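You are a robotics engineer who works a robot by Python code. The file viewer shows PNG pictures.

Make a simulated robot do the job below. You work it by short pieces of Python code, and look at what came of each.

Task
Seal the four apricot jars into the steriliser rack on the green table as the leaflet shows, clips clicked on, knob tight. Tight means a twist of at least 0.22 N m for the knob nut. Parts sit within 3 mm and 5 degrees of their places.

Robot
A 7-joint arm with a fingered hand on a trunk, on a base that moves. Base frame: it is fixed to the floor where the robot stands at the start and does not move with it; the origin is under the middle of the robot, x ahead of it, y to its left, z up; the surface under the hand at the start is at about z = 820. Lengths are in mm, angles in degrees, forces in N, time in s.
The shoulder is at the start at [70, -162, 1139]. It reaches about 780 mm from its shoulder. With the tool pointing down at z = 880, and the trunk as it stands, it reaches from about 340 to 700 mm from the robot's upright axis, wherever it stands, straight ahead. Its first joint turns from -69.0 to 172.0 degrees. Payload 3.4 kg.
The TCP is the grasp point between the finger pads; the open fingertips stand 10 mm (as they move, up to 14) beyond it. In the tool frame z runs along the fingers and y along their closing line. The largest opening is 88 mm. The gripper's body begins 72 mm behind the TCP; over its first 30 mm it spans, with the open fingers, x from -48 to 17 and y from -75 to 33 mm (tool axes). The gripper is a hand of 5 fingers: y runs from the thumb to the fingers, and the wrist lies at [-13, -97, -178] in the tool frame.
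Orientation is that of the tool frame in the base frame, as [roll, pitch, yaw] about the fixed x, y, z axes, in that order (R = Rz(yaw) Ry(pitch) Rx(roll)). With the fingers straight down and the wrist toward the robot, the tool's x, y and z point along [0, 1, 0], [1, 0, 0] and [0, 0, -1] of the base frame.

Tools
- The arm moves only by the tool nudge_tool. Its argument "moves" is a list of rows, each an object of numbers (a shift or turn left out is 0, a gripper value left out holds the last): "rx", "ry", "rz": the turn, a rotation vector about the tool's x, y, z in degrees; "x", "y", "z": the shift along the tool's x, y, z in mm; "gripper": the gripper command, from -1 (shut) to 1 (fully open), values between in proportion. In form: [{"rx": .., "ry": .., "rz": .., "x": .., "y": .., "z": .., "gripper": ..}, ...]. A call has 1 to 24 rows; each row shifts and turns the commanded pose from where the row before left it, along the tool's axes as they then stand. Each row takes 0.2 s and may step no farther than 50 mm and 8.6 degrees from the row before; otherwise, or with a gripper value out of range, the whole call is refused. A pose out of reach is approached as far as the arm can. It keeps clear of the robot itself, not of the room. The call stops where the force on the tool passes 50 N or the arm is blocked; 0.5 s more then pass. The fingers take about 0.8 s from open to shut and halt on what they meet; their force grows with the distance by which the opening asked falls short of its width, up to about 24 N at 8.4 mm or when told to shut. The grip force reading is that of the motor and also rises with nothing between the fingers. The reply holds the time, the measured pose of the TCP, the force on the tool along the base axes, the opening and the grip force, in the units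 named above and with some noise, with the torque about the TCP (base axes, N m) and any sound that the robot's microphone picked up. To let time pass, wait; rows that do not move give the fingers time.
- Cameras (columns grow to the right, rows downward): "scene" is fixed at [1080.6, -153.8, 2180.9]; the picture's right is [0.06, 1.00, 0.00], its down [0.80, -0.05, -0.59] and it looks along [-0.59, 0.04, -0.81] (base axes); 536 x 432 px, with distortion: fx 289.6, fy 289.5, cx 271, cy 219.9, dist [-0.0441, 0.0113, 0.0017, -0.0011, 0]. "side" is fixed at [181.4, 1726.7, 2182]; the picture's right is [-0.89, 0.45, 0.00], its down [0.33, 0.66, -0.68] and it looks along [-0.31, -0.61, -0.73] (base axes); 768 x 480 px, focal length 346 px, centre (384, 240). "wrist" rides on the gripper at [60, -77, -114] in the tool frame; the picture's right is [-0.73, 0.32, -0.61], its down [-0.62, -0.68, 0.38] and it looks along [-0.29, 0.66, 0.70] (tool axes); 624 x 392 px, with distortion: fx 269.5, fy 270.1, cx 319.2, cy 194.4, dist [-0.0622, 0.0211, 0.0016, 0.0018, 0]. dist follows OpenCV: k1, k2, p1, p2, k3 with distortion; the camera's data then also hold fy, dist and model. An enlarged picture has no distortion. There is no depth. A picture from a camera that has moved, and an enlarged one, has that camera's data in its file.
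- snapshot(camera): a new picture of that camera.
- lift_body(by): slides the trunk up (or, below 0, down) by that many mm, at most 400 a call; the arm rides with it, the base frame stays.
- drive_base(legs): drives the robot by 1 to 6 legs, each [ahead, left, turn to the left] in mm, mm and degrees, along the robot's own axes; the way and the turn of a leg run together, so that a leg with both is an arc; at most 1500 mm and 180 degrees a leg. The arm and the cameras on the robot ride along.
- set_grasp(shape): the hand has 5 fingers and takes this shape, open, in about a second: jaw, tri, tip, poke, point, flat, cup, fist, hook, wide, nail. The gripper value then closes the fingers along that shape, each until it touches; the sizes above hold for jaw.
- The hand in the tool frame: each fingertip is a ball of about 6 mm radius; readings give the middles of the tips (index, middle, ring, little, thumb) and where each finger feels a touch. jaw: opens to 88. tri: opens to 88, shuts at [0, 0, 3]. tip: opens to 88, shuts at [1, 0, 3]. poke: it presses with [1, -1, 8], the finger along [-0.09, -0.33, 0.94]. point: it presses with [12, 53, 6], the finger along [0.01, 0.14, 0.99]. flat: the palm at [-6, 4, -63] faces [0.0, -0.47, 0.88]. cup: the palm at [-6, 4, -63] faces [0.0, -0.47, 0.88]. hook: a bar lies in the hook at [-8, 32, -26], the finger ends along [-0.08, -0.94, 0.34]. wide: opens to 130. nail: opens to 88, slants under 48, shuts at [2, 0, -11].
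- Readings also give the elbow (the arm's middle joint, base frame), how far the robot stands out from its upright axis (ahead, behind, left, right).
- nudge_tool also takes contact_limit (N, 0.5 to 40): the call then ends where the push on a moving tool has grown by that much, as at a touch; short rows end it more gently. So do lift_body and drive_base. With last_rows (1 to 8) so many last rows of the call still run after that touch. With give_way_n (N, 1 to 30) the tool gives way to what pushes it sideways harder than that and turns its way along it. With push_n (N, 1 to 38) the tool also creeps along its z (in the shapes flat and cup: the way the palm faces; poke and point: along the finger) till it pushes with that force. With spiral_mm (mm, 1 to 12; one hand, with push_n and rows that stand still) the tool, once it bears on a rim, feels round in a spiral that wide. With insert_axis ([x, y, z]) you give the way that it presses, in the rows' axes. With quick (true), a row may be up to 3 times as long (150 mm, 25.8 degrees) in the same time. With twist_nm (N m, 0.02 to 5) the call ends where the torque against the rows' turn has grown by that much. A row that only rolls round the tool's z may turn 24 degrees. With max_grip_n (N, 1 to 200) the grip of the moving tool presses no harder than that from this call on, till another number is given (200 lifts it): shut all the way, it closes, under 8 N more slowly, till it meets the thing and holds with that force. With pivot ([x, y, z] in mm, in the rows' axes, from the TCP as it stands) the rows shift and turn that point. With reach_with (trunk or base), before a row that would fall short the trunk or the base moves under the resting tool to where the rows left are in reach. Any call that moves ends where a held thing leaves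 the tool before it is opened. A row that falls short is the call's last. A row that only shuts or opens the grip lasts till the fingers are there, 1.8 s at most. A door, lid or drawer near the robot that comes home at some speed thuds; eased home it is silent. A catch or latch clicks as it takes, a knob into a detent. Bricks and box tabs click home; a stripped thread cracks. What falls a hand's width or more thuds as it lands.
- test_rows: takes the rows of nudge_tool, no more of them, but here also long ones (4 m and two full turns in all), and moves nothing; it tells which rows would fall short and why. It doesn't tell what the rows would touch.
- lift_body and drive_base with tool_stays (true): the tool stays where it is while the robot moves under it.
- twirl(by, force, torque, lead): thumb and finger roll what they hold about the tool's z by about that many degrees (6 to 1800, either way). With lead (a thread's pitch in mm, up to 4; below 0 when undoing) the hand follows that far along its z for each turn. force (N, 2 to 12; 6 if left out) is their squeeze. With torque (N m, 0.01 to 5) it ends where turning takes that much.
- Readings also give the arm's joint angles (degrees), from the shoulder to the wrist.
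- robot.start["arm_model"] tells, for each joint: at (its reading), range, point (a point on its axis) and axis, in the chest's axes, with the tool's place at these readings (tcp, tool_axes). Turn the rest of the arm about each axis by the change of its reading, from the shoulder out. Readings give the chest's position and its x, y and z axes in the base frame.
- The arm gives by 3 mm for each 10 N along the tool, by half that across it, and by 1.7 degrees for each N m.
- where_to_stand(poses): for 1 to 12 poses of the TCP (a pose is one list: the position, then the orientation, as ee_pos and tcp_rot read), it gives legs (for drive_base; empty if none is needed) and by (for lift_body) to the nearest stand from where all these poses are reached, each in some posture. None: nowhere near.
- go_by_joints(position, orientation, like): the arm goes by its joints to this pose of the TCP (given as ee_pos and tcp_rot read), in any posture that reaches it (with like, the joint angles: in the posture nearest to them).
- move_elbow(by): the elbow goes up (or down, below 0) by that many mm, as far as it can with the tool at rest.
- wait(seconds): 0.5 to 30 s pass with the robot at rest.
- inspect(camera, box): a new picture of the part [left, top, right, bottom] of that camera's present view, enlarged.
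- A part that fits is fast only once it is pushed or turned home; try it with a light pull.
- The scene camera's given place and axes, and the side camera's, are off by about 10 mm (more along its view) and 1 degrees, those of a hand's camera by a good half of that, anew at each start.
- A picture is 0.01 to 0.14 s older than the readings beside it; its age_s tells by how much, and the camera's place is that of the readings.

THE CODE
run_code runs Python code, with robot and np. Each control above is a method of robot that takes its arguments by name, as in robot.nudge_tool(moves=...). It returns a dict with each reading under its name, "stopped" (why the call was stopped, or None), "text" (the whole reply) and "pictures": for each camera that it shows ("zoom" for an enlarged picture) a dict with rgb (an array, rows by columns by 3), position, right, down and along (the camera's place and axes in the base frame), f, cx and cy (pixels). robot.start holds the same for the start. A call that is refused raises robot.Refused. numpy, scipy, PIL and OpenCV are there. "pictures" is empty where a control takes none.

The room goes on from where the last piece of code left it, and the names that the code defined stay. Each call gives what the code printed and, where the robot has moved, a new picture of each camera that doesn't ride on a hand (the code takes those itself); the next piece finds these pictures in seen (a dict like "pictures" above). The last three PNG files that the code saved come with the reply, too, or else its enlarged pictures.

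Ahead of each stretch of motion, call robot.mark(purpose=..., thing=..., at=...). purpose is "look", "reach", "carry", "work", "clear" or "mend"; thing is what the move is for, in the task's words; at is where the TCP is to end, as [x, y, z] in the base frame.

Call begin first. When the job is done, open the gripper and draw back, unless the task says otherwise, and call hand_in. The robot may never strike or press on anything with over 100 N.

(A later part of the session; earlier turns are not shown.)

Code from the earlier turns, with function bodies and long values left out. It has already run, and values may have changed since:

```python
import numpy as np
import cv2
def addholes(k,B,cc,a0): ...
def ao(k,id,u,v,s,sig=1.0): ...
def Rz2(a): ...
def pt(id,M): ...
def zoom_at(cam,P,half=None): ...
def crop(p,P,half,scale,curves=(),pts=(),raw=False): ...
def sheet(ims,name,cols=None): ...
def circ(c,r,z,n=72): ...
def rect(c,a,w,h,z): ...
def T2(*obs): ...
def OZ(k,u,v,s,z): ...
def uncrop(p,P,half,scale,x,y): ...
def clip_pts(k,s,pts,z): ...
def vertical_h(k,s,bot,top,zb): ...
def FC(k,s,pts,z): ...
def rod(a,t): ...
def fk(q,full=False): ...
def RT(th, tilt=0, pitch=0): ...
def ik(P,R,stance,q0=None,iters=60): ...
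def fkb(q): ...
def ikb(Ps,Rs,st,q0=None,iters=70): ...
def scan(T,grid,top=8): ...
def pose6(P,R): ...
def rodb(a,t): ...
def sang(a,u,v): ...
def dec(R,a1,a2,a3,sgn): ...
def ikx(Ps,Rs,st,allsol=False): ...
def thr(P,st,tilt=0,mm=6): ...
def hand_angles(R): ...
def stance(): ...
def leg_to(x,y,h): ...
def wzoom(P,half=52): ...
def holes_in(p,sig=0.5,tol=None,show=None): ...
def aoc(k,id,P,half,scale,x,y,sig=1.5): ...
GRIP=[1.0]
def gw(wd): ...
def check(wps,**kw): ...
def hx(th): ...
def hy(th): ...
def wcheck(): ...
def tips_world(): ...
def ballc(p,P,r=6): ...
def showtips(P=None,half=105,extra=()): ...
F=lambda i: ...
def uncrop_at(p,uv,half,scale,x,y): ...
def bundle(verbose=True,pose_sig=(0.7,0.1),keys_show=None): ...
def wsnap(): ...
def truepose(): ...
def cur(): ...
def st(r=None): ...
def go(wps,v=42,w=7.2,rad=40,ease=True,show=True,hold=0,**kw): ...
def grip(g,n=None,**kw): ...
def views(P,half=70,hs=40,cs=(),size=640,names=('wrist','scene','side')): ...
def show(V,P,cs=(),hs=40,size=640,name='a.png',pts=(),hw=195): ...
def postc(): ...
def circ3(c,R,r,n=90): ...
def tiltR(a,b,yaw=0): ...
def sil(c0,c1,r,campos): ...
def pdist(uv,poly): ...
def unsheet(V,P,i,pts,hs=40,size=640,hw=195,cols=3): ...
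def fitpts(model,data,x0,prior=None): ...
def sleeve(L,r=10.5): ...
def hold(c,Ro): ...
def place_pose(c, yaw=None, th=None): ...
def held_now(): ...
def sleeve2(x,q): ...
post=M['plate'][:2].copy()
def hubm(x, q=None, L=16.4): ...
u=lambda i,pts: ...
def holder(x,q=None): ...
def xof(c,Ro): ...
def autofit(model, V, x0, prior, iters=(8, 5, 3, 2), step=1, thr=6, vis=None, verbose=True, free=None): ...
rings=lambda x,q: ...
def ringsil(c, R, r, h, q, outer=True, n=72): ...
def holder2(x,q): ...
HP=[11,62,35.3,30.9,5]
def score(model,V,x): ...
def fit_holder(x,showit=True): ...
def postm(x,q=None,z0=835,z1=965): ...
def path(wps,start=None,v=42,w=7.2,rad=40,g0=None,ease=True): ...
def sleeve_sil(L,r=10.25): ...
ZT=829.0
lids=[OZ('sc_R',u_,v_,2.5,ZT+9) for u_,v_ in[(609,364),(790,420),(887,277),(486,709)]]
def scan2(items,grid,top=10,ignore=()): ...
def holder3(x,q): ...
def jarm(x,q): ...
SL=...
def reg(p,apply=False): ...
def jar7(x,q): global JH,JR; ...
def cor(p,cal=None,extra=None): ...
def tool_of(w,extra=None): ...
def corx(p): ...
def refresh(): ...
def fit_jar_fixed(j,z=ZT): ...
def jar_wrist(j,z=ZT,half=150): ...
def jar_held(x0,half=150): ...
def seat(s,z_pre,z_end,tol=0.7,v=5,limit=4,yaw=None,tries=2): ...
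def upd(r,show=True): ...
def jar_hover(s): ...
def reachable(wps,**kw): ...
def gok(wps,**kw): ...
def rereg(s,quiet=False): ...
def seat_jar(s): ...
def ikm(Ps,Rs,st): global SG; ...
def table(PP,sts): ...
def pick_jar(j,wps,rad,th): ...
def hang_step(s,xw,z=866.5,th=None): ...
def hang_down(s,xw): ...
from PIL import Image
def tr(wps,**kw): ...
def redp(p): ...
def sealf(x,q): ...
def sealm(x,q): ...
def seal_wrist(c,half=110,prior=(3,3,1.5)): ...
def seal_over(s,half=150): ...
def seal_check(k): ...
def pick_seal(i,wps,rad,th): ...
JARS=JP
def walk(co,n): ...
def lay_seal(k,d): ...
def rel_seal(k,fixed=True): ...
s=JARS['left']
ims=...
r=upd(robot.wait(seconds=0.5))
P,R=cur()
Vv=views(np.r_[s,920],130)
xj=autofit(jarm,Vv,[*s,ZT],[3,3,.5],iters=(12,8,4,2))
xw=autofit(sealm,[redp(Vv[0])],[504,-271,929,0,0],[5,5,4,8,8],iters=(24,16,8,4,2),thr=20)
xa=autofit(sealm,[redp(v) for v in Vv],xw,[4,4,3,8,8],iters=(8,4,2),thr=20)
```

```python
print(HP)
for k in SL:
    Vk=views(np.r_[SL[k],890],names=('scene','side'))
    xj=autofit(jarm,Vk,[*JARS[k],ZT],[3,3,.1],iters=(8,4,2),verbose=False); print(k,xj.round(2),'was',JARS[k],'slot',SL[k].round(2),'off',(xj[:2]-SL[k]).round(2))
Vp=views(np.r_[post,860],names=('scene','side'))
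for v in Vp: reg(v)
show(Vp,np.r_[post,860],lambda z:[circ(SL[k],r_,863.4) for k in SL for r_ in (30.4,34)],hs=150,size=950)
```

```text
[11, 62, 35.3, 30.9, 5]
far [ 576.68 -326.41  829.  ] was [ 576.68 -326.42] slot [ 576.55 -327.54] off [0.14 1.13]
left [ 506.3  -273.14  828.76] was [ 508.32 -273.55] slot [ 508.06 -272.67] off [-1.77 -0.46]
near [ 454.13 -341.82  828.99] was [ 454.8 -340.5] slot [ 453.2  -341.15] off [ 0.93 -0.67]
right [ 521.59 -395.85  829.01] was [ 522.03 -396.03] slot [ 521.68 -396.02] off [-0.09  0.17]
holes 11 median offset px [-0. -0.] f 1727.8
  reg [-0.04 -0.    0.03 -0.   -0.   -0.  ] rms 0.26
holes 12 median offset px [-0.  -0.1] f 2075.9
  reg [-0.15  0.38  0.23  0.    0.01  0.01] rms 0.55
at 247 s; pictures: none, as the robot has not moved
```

```python
def ringsm(x,q):
    d={}
    for i in range(4):
        a=np.radians(x[2]+90*i); c=np.array([x[0]+62*np.cos(a),x[1]+62*np.sin(a),863.4]); v=q['position']-c; a0=np.arctan2(v[1],v[0]); t=a0+np.radians(np.linspace(-100,100,60))
        d['t%d'%i]=c+np.c_[35.3*np.cos(t),35.3*np.sin(t),0*t-5]
    return d
Vv=views(np.r_[s,880],170)
xh=autofit(ringsm,Vp+[Vv[0]],[*post,6.5],[.5,.5,3],iters=(6,4,2))
for vs in (Vv[1:],Vv[:1],Vv[1:2],Vv[2:]):
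    xj=autofit(jarm,vs,[506,-273.2,ZT,0,0],[3,3,.2,2,2],iters=(8,4,2)); print('   at flange',(xj[:3]+94*tiltR(*xj[3:5])[:,2]).round(2))
ims=show(Vp,np.r_[post,870],lambda z:list(ringsm(xh,cor(z)).values()),hs=150,size=950,name=None); sheet(ims,'a.png',2)
```

```text
autofit [ 514.96 -335.31    7.28] n [182, 219, 127] inl 0.44
autofit [ 505.03 -273.3   828.83   -0.23    0.11] n [208, 233] inl 0.7
   at flange [ 505.21 -272.93  922.83]
autofit [ 505.66 -273.6   831.65   -0.57   -0.93] n [224] inl 0.61
   at flange [ 504.13 -272.67  925.64]
autofit [ 504.96 -273.2   829.     -0.25    1.47] n [209] inl 0.66
   at flange [ 507.38 -272.79  922.97]
autofit [ 504.95 -273.12  829.     -0.26    0.11] n [232] inl 0.78
   at flange [ 505.14 -272.69  923.  ]
at 247 s; pictures: a.png
```

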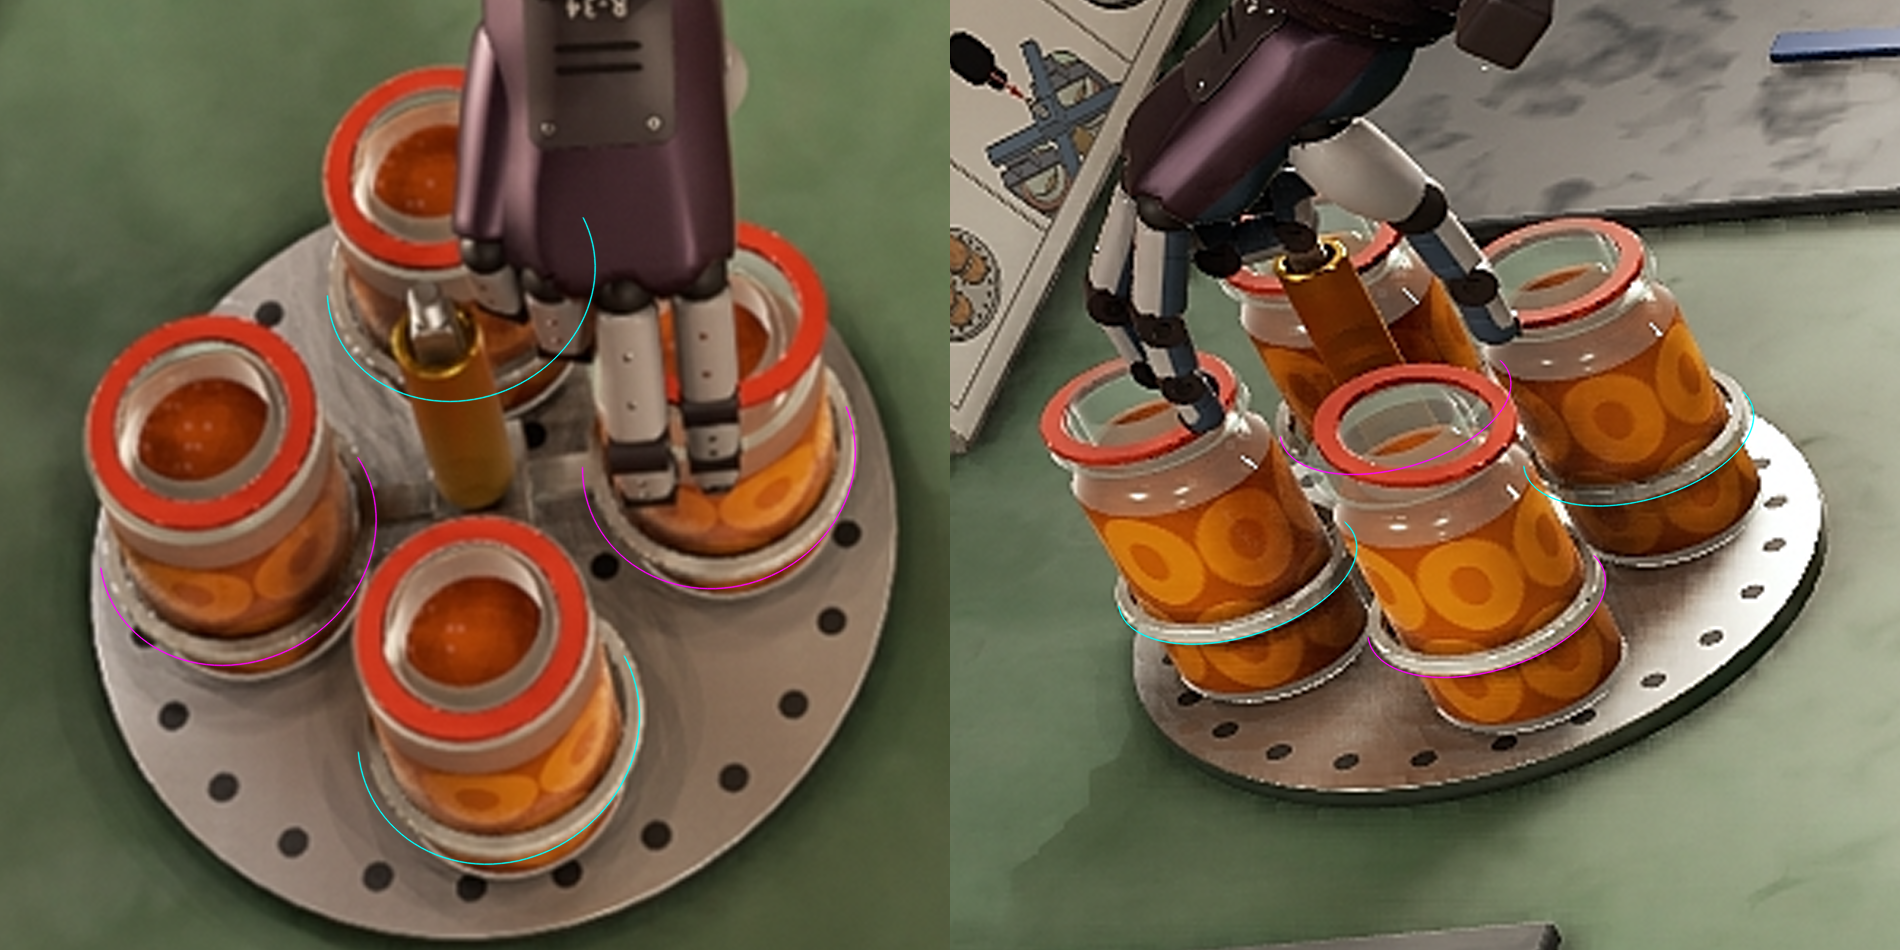

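```python
def jars_now(ks=('far','left','near','right')):
    out={}
    for k in ks:
        Vk=views(np.r_[SL[k],890],names=('scene','side')); c=[]
        for dx,dy in ((0,0),(2,0),(-2,0),(0,2),(0,-2)):
            xj=autofit(jarm,Vk,[SL[k][0]+dx,SL[k][1]+dy,ZT],[4,4,.1],iters=(8,4,2),verbose=False); c.append((score(jarm,Vk,xj),xj))
        c.sort(key=lambda a:-a[0]); out[k]=c[0][1][:2]; print(k,[(round(a,1),(b[:2]-SL[k]).round(1).tolist()) for a,b in c])
    return out
jn=jars_now(); print(jn)
```

```text
far [(np.float32(40.5), [0.1, 1.1]), (np.float32(40.5), [0.1, 1.1]), (np.float32(40.5), [0.1, 1.1]), (np.float32(40.5), [0.1, 1.2]), (np.float32(38.4), [0.4, -0.7])]
left [(np.float32(40.2), [-2.9, -0.6]), (np.float32(40.2), [-2.7, -0.5]), (np.float32(40.2), [-2.8, -0.6]), (np.float32(34.4), [0.5, 1.5]), (np.float32(33.8), [1.1, 0.1])]
near [(np.float32(36.2), [0.8, -0.5]), (np.float32(36.2), [0.8, -0.4]), (np.float32(36.2), [1.1, -1.7]), (np.float32(36.1), [0.9, -0.7]), (np.float32(36.1), [1.0, -0.7])]
right [(np.float32(34.8), [-0.1, 0.2]), (np.float32(34.8), [-0.1, 0.2]), (np.float32(34.7), [-0.1, 0.2]), (np.float32(34.5), [0.0, 0.0]), (np.float32(34.3), [0.0, -0.1])]
{'far': array([ 576.69415459, -326.42745141]), 'left': array([ 505.15712524, -273.22805113]), 'near': array([ 453.97876305, -341.61516496]), 'right': array([ 521.55554976, -395.79377008])}
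at 247 s; pictures: 836_zoom.png, 837_zoom.png, 838_zoom.png
```

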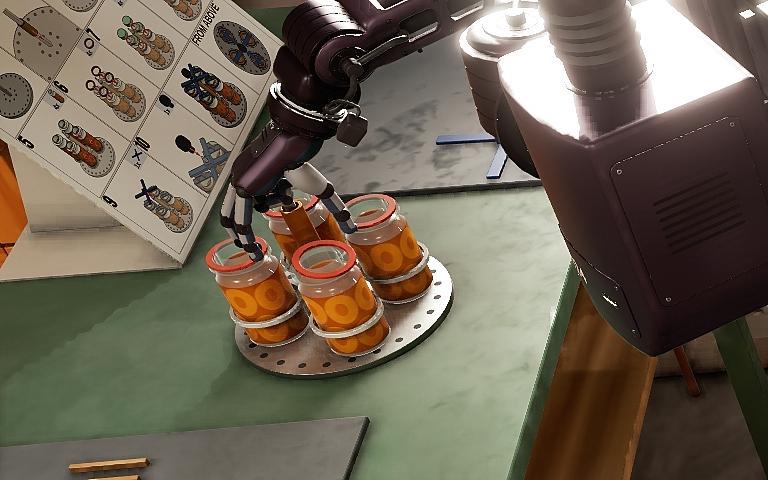

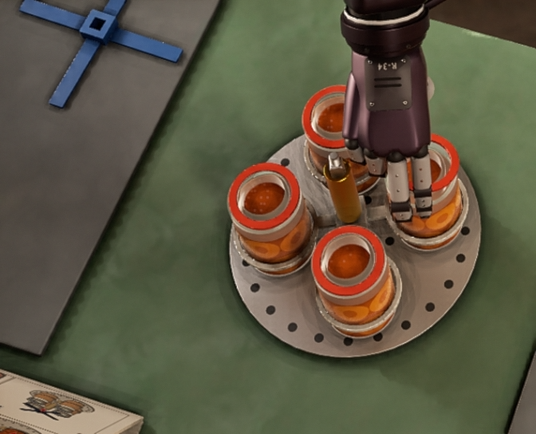

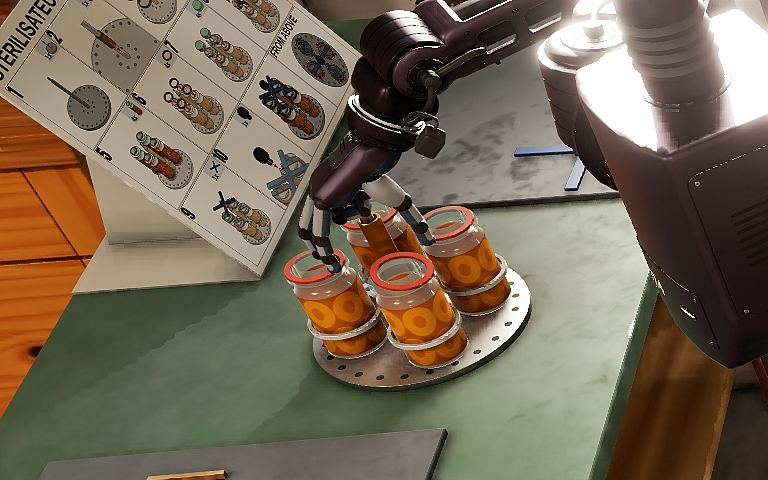

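```python
JARS.update(jn); s=JARS['left']; P,R=cur()
n=(xa[:2]-s); print('seal offset',n.round(1)); n/=np.linalg.norm(n)
tb=np.array([0,-42.9,2.5]); tgt=lambda r_,z_: np.r_[s+n*r_,z_]-R@tb
robot.mark(purpose='mend',thing='red seal',at=tgt(34.3,923).round(0).tolist())
gok([(tgt(46,944),R),(tgt(45.5,923),R)],v=10,rad=5,hold=1)
rereg(s); tw=tips_world()[4]; print('thumb',tw.round(1),'r',np.linalg.norm(tw[:2]-s).round(1), 'ang',np.degrees(np.arctan2(*(tw[:2]-s)[::-1])).round(0))
Vv=views(np.r_[s,920],150); show(Vv,np.r_[s+n*15,920],lambda z:[],pts=[tw],hs=65,size=640,hw=190)
```

```text
seal offset [-5.2  2.9]
  reach: 7 rows, min margin 11.0 | every row is in reach
P [ 507.  -249.7  925.9] (ee [1.  0.2 0.5] ) ang [ 0.9  0.2 -1. ] F [-0.7, -0.3, 0.4] w 71.9 gf 0.0 q [ 102  128 -116  133 -124   48 -151] | 
   off target [-1.2  0.8 -0.2] [-0.  -0.2  0.1] stopped: None
holes 7 median offset px [-0.4  1. ] f 362.7
  reg [-0.82 -0.63  1.11 -0.   -0.   -0.02] rms 0.23
thumb [ 464.5 -249.7  923.7] r 46.9 ang 150.0
at 249 s; pictures: scene, side, a.png
```

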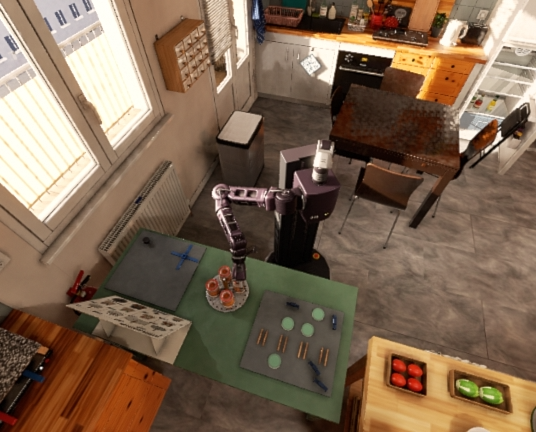

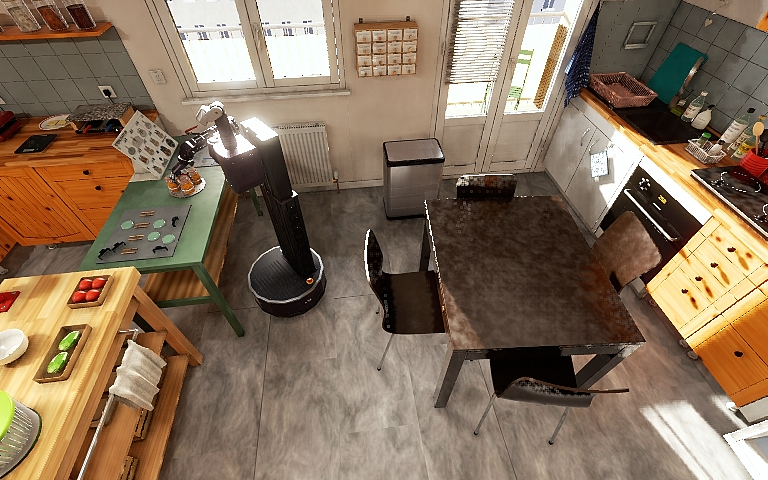

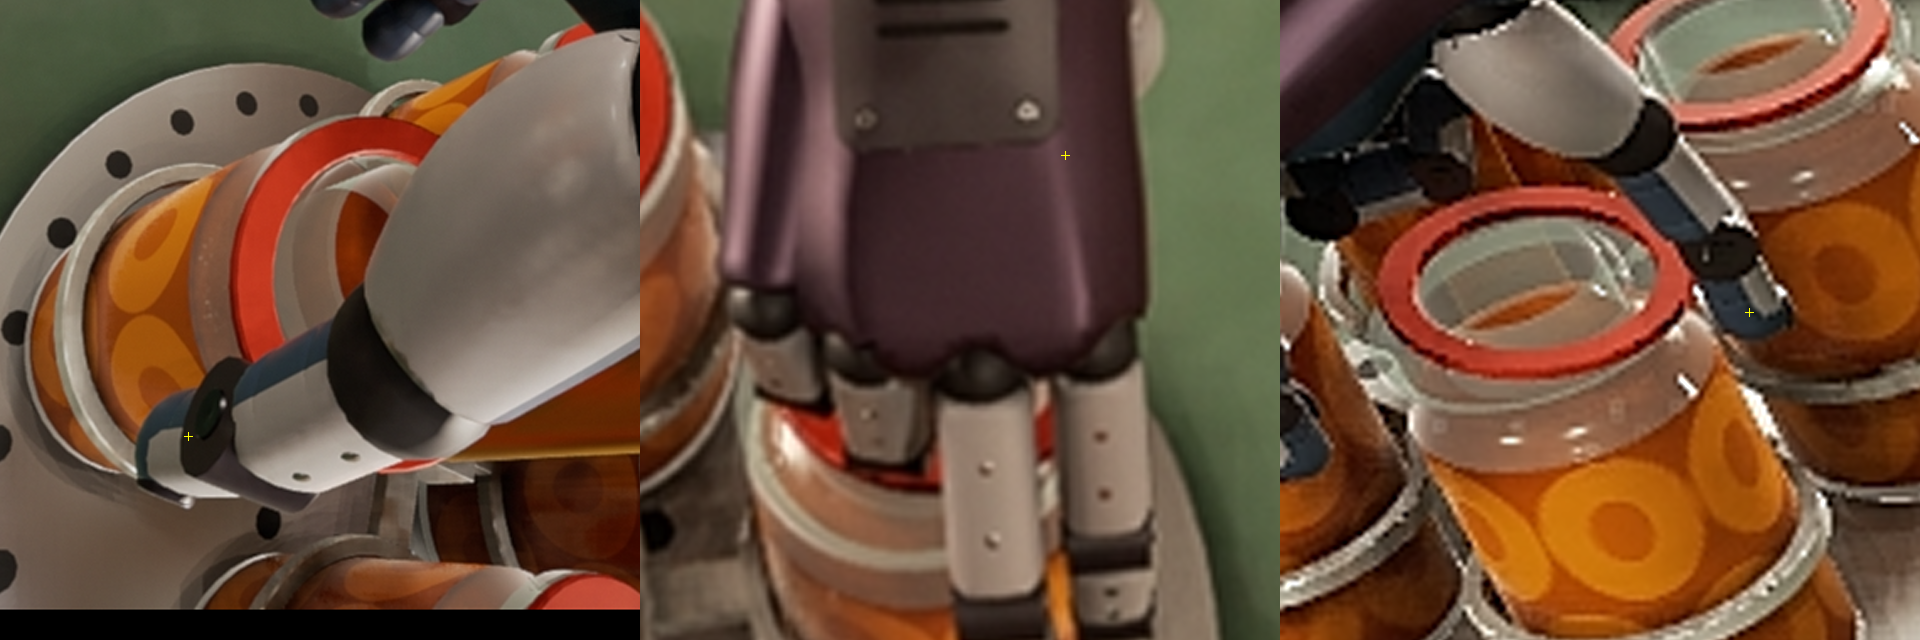

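```python
P,R=cur(); go([(P+np.r_[-n*11.3,-.3],R)],v=3,contact_limit=1.2,hold=1)
tw=tips_world()[4]; print('thumb r',np.linalg.norm(tw[:2]-s).round(1),tw.round(1))
Vv=views(np.r_[s,920],150)
xa=autofit(sealm,[redp(v) for v in Vv],[*(s+n*2),927,-3,-4],[4,4,3,8,8],iters=(16,8,4,2),thr=20); print('seal-jar',(xa[:3]-np.r_[s,ZT]).round(1))
show(Vv,np.r_[s,920],lambda z:list(sealm(xa,cor(z)).values()),hs=65,size=640,hw=190)
```

```text
P [ 517.3 -255.8  927.4] (ee [ 1.3  0.6 -0.8] ) ang [ 0.9  0.3 -0.9] F [-0.2, -0.2, 0.6] w 71.9 gf 0.0 q [ 101  127 -115  131 -123   48 -151] | 
   off target [ 0.  -1.1  1. ] [ 0.1  0.1 -0. ] stopped: None
thumb r 35.1 [ 474.4 -256.3  924.5]
autofit [ 503.67 -274.05  928.15   -5.4    -7.29] n [56, 6, 111] inl 0.74
seal-jar [-1.5 -0.8 99.1]
at 251 s; pictures: scene, side, a.png
```

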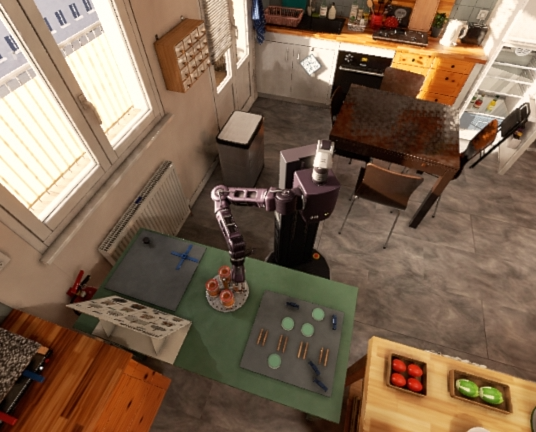

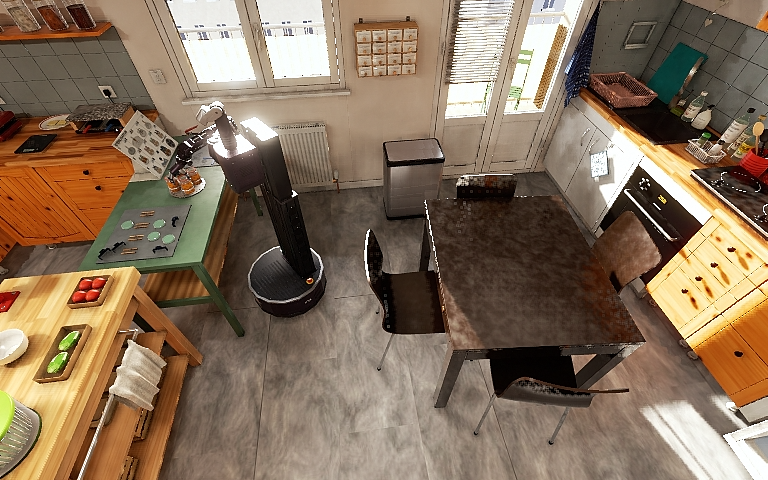

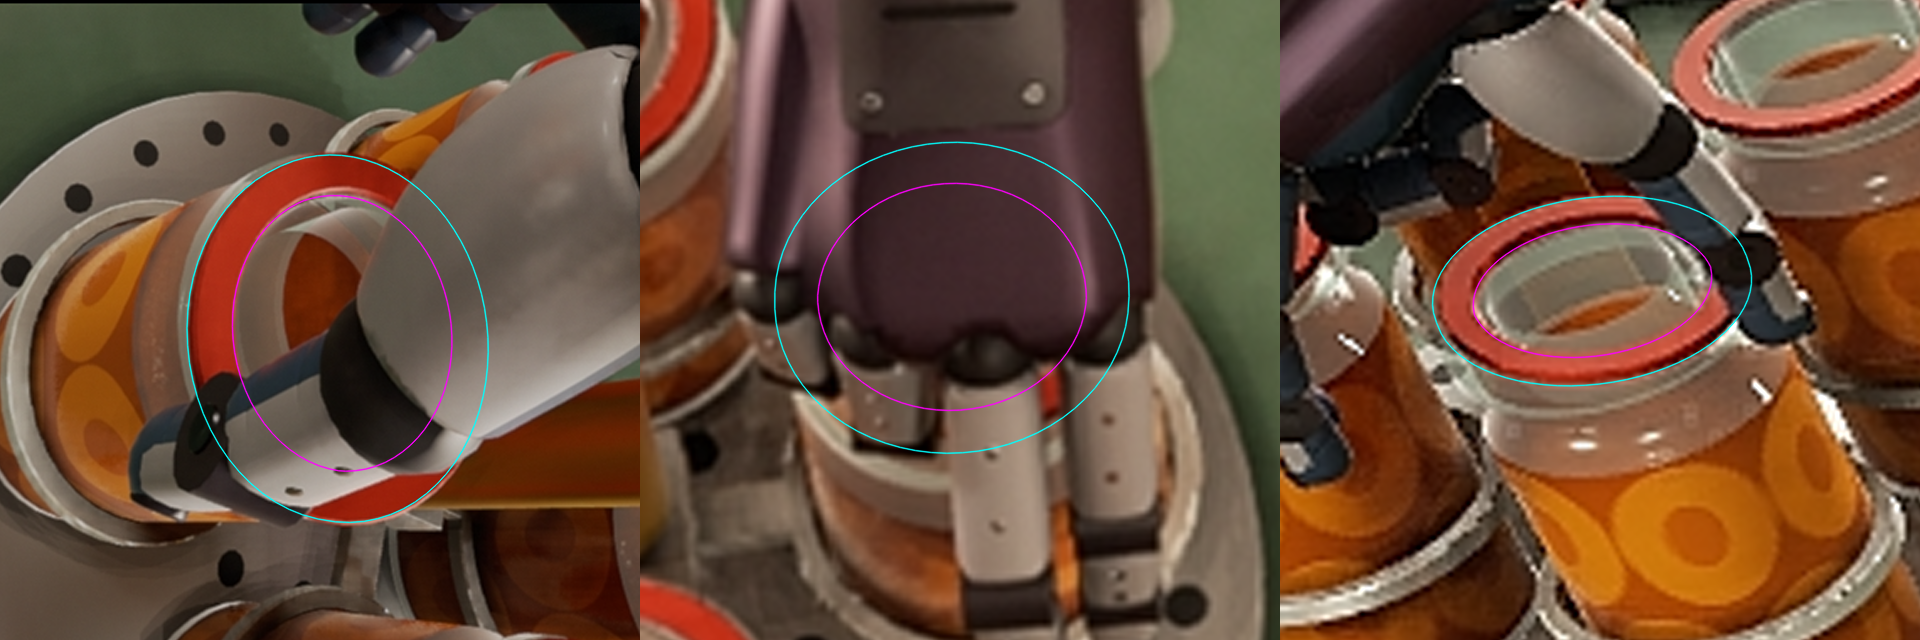

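```python
P,R=cur(); G=np.r_[s,923.6]; Rg=RT(1)
robot.mark(purpose='mend',thing='apricot jar',at=G.round(0).tolist())
go([(P+np.r_[n*4,0],R),(G,Rg)],v=8,rad=3,hold=1); rereg(s); print(cur()[0].round(1),tips_world().round(1)[[0,1,4]])
grip(-1,6)
Vv=views(np.r_[s,920],150)
xa=autofit(sealm,[redp(v) for v in Vv],[*s,926.5,-1,-1],[4,4,3,8,8],iters=(16,8,4,2),thr=20)
xj=autofit(jarm,Vv[1:],[*s,ZT,0,0],[3,3,.2,2,2],iters=(8,4,2)); print('seal-jar',(xa[:3]-xj[:3]).round(1))
show(Vv,np.r_[s,920],lambda z:list(sealm(xa,cor(z)).values()),hs=65,size=640,hw=190)
```

```text
P [ 505.4 -272.6  923.1] (ee [1.8 0.2 0.1] ) ang [ 0.8 -0.2 -0.2] F [-1.6, 0.2, 0.5] w 71.9 gf 0.0 q [  95  128 -112  129 -120   43 -154] | 
   off target [ 0.3  0.7 -0.5] [-0.1 -0.2 -0.2] stopped: None
holes 7 median offset px [-0.6  0.6] f 362.5
  reg [ 0.19 -1.14 -0.25 -0.   -0.   -0.06] rms 1.18
[ 505.9 -272.7  922.9] [[ 547.5 -265.4  920.7]
 [ 547.9 -279.8  919.2]
 [ 463.  -273.1  920.5]]
P [ 505.3 -272.4  922.9] (ee [1.8 0.2 0.1] ) ang [ 0.8 -0.2 -0.2] F [-1.0, -0.3, -1.1] w 52.8 gf 6.2 q [  95  128 -112  129 -120   43 -154] | mean force: [0.33, 0.08, -0.11] | touch: [[6.2, 27.4, 3.2], [-5.7, 28.1, 2.7], -, -, [-0.2, -28.8, 3.0]]
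   tips [[8.5, 32.9, 3.1], [-7.7, 33.6, 2.2], [0.7, -34.1, 2.9]]
autofit [ 504.3  -273.16  925.19   -0.35   -0.21] n [73, 53, 110] inl 0.65
autofit [ 505.01 -273.85  829.7    -1.04    0.01] n [205, 243] inl 0.6
seal-jar [-0.7  0.7 95.5]
at 253 s; pictures: scene, side, a.png
```

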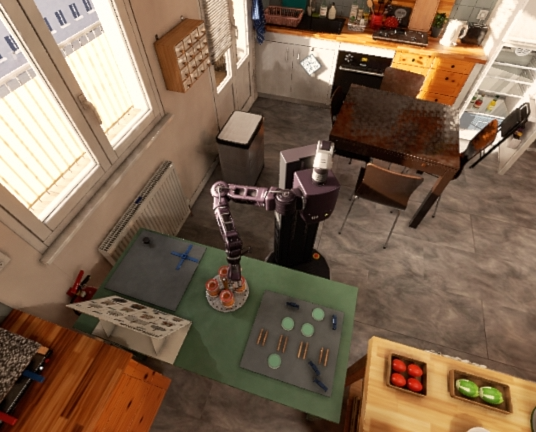

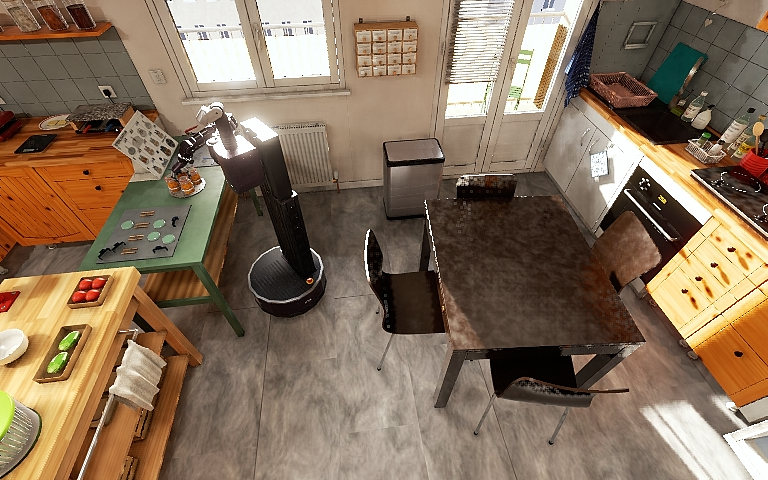

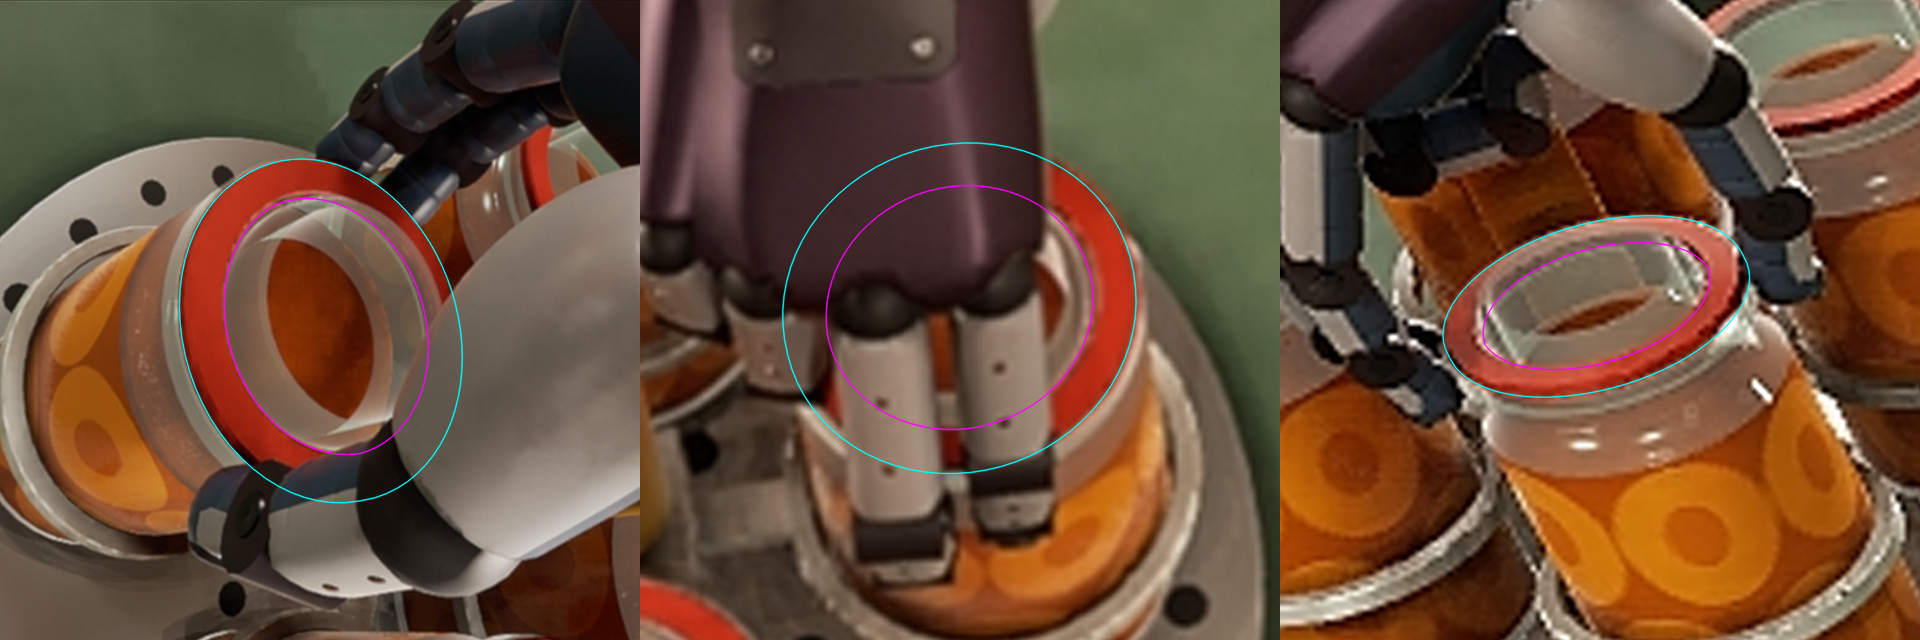

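```python
grip(-1,11); P,R=cur()
go([(P+[0,0,2.2],R),(P+[3.3,.2,2.2],R)],v=2,rad=.5,hold=1)
Vv=views(np.r_[s,890],150); xj=autofit(jarm,Vv[1:],[*SL['left'],ZT+1,0,0],[3,3,1,2,2],iters=(8,4,2)); print('foot off',(xj[:2]-SL['left']).round(2),'top off',((xj[:3]+94*tiltR(*xj[3:5])[:,2])[:2]-SL['left']).round(2))
show(Vv,np.r_[s,890],lambda z:list(jarm(xj,cor(z)).values()),hs=75,size=640,hw=190)
```

```text
P [ 505.3 -272.5  922.9] (ee [1.7 0.2 0.1] ) ang [ 0.8 -0.2 -0.2] F [0.7, 0.2, 0.4] w 51.1 gf 11.3 q [  95  128 -112  129 -120   43 -154] | mean force: [-0.27, -0.22, 0.14] | touch: [[6.9, 27.4, 2.6], [-7.1, 27.6, 3.0], -, -, [0.0, -29.0, 3.1]]
   tips [[8.0, 31.1, 2.6], [-8.4, 31.8, 3.3], [-0.1, -33.2, 2.6]]
P [ 509.7 -272.5  924.1] (ee [ 1.8 -0.1  0.2] ) ang [ 0.8 -0.2 -0.3] F [-0.1, 0.0, -3.8] w 51.0 gf 10.6 q [  95  127 -112  128 -120   43 -154] | touch: [[7.5, 27.1, 3.1], [-7.1, 28.9, 3.1], -, -, [0.0, -29.5, 2.8]]
   off target [ 1.2 -0.2 -1. ] [-0.  -0.1 -0. ] stopped: None
autofit [ 508.73 -272.66  830.16   -0.42   -0.11] n [202, 240] inl 0.67
foot off [0.67 0.01] top off [0.48 0.7 ]
at 256 s; pictures: scene, side, a.png
```

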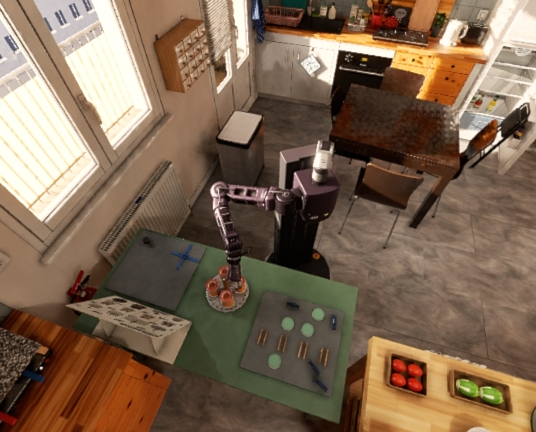

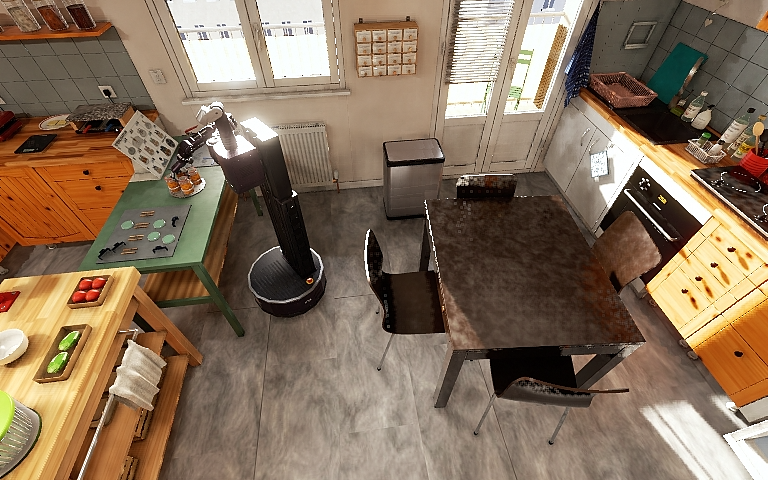

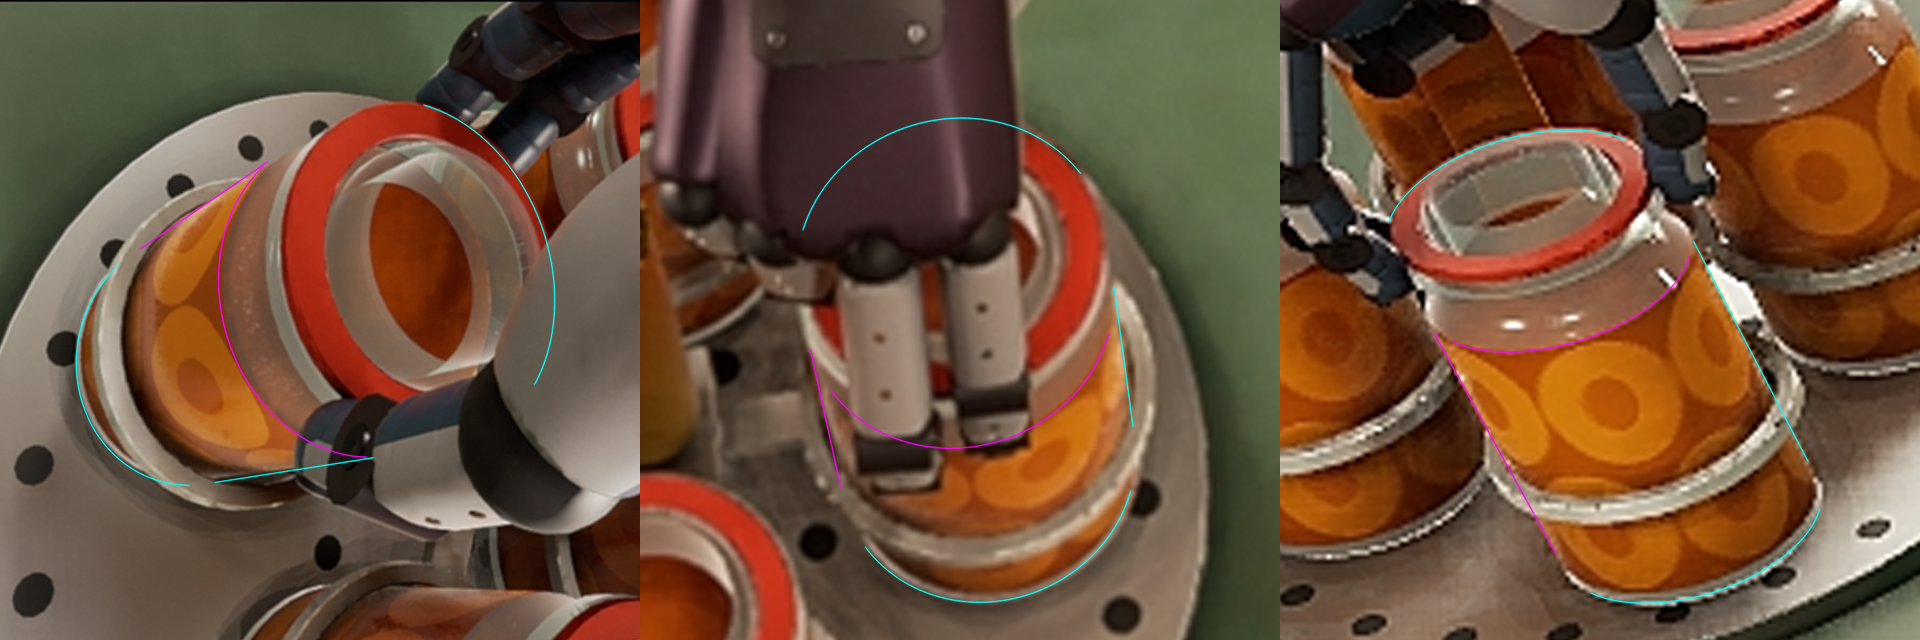

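```python
P,R=cur(); go([(P+[-.3,-.2,-2.4],R)],v=2,hold=1)
robot.mark(purpose='clear',thing='apricot jar',at=[508,-273,960]); grip(gw(70),200)
JARS.update(jars_now()); xs=seal_check('left')
```

```text
P [ 508.8 -272.8  922.8] (ee [1.3 0.5 0.4] ) ang [ 0.9 -0.1 -0.2] F [0.1, 0.0, 0.2] w 50.9 gf 11.5 q [  95  127 -112  128 -120   43 -154] | touch: [[7.1, 26.7, 3.0], [-6.6, 28.5, 3.1], -, -, [0.0, -28.9, 3.4]]
   off target [-0.6 -0.2  1.1] [0.1 0.1 0.1] stopped: None
P [ 508.5 -273.   922.7] (ee [1.3 0.5 0.5] ) ang [ 0.8 -0.1 -0.1] F [-0.1, -0.4, -0.2] w 71.2 gf 0.0 q [  95  127 -112  128 -120   43 -154] | mean force: [0.17, -0.02, -0.09]
   tips [[7.9, 42.0, 3.2], [-8.1, 41.6, 4.3], [0.2, -41.8, 3.2]]
far [(np.float32(40.7), [0.1, 1.1]), (np.float32(40.7), [0.1, 1.1]), (np.float32(40.7), [0.1, 1.1]), (np.float32(40.7), [0.1, 1.1]), (np.float32(40.1), [0.2, 0.6])]
left [(np.float32(39.1), [-0.4, -0.1]), (np.float32(39.1), [-0.4, -0.1]), (np.float32(39.1), [-0.4, -0.1]), (np.float32(39.0), [-0.5, -0.1]), (np.float32(39.0), [-0.5, 0.3])]
near [(np.float32(37.4), [1.1, -1.8]), (np.float32(37.4), [1.1, -1.7]), (np.float32(36.9), [1.0, -1.3]), (np.float32(36.5), [0.9, -0.7]), (np.float32(36.3), [0.8, -0.4])]
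right [(np.float32(34.3), [-0.5, 0.4]), (np.float32(34.3), [-0.2, 0.3]), (np.float32(34.2), [-0.2, 0.3]), (np.float32(33.9), [-0.0, 0.1]), (np.float32(31.2), [-0.9, -1.6])]
autofit [ 507.45 -272.12  925.53   -0.32    0.15] n [56, 111] inl 0.66
  vs jar [-0.22  0.68 96.53]
autofit [ 509.48 -273.7   921.37    2.84   -0.61] n [74] inl 0.8
at 258 s; pictures: scene, side, a.png
```

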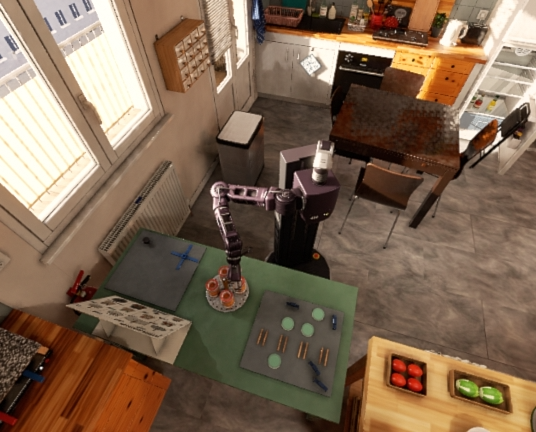

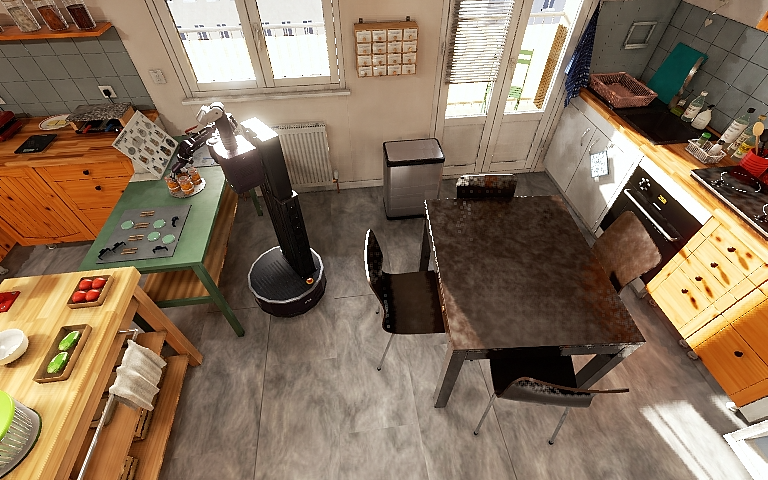

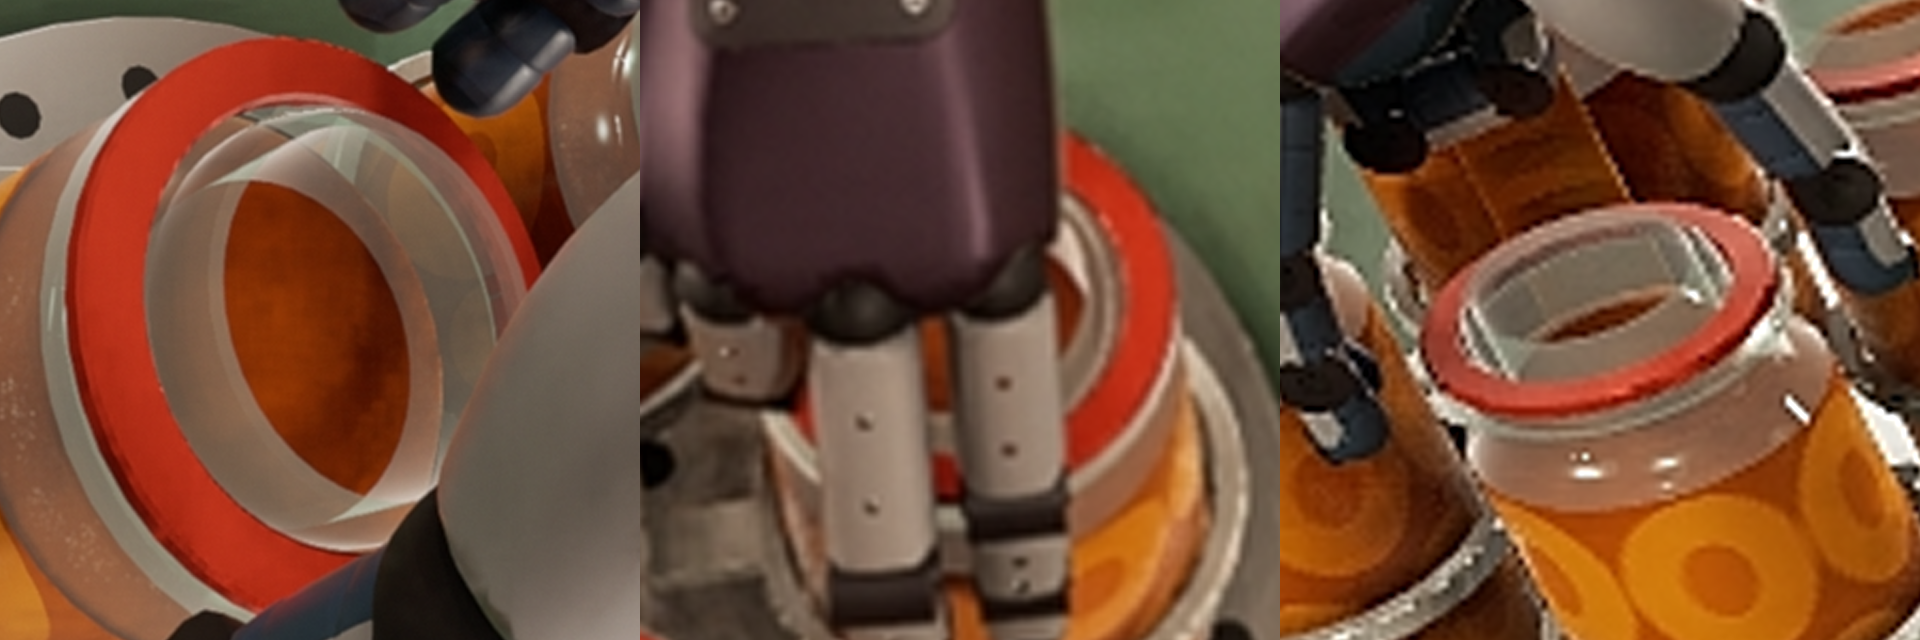

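```python
ims=[]
for c in ('scene','side'):
    z=zoom_at(c,np.r_[lids[1][:2],835]); ims.append(crop(z,np.r_[lids[1][:2],835],70,4.5))
z=zoom_at('side',np.array([640,-760,980.]),half=45); ims.append(cv2.resize(z['rgb'],(1008,630),interpolation=cv2.INTER_CUBIC))
S_=np.concatenate(ims[:2],1); Image.fromarray(S_).save('a.png'); Image.fromarray(ims[2]).save('b.png')
print(lids)
import os; print([f for f in os.listdir('.') if not f[0].isdigit()])
```

```text
[array([688.8, -47.2, 838. ]), array([719.6,  41.2, 838. ]), array([650.3,  99.5, 838. ]), array([ 845.2, -116.9,  838. ])]
['now.json', '.link', '.new', 'a.png', '.mark', 'c.png', '.shown', 'printed.txt', 'pics', 'b.png']
at 258 s; pictures: a.png, b.png
```

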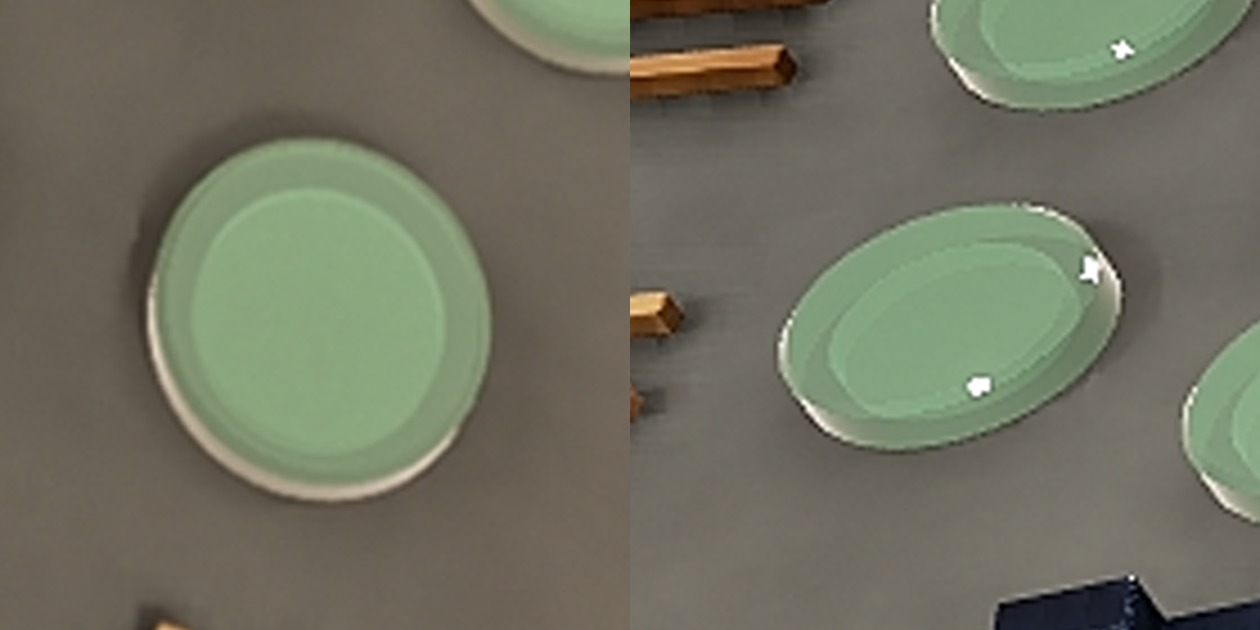

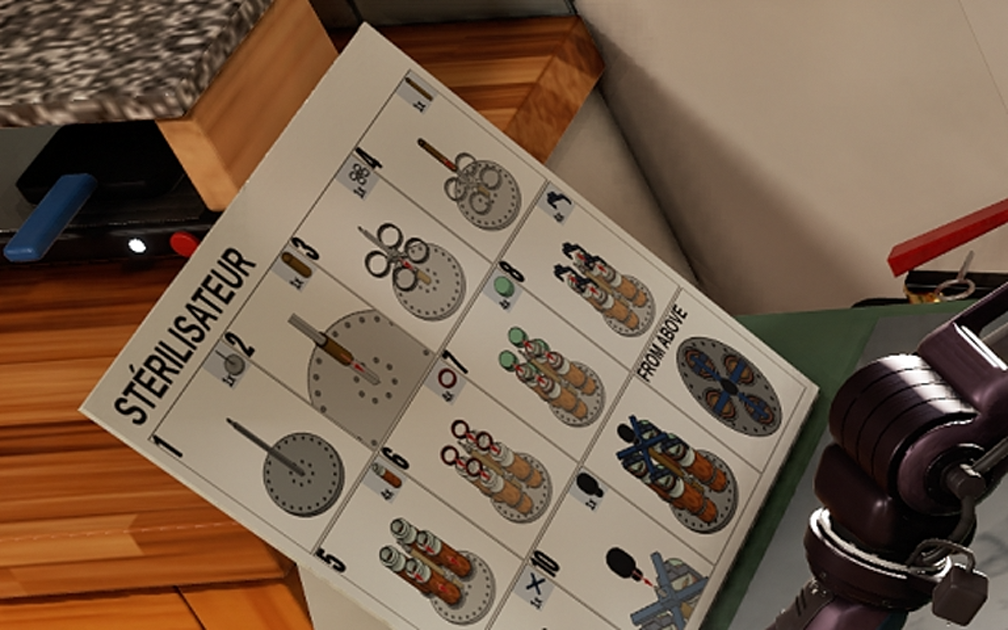

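```python
P,R=cur(); c=np.array(lids[2]); Rg=RT(-2); G=np.r_[c[:2],839.2]
robot.mark(purpose='reach',thing='green lid',at=G.round(0).tolist())
gok([(P+[0,0,34],R),(np.r_[570,-150,950],RT(0)),(np.r_[635,60,905],Rg,gw(69)),(G+[0,0,38],Rg),(G+[0,0,16],Rg)],rad=[14,60,30,12])
w=wzoom(c,110)
def lidf(x,q):
    c=np.array(x[:3]); R=np.eye(3); return {'o':ringsil(c,R,x[3],x[4],q,True)}
def greenp(p):
    a=p['rgb'].astype(np.float32); r=(a[...,1]-a[...,0])/(a[...,0]+a[...,1]+25); q=dict(p); q['rgb']=np.repeat((np.clip((r+.02)/.12,0,1)*200)[...,None],3,2).astype(np.uint8); return q
xf=autofit(lidf,[w],[*c,29,9],[4,4,.05,2,2],iters=(14,8,4,2))
ims=[crop(w,c,150,3,list(lidf(xf,cor(w)).values())+[circ(xf,xf[3],xf[2])]),crop(w,c,150,3)]; sheet(ims,'a.png')
```

```text
reach: 15 rows, min margin 4.0 | every row is in reach
P [651.2 100.7 854. ] (ee [ 1.1 -0.   0.7] ) ang [-1.8 -0.1  0.2] F [0.2, -1.2, 0.0] w 70.9 gf 0.0 q [  87   38 -118  113 -144   73  -68] | 
   off target [ 0.9  1.2 -1.2] [-0.1  0.2  0.2] stopped: None
autofit [648.97 100.04 838.    28.79   9.32] n [57] inl 0.95
at 261 s; pictures: scene, side, a.png
```

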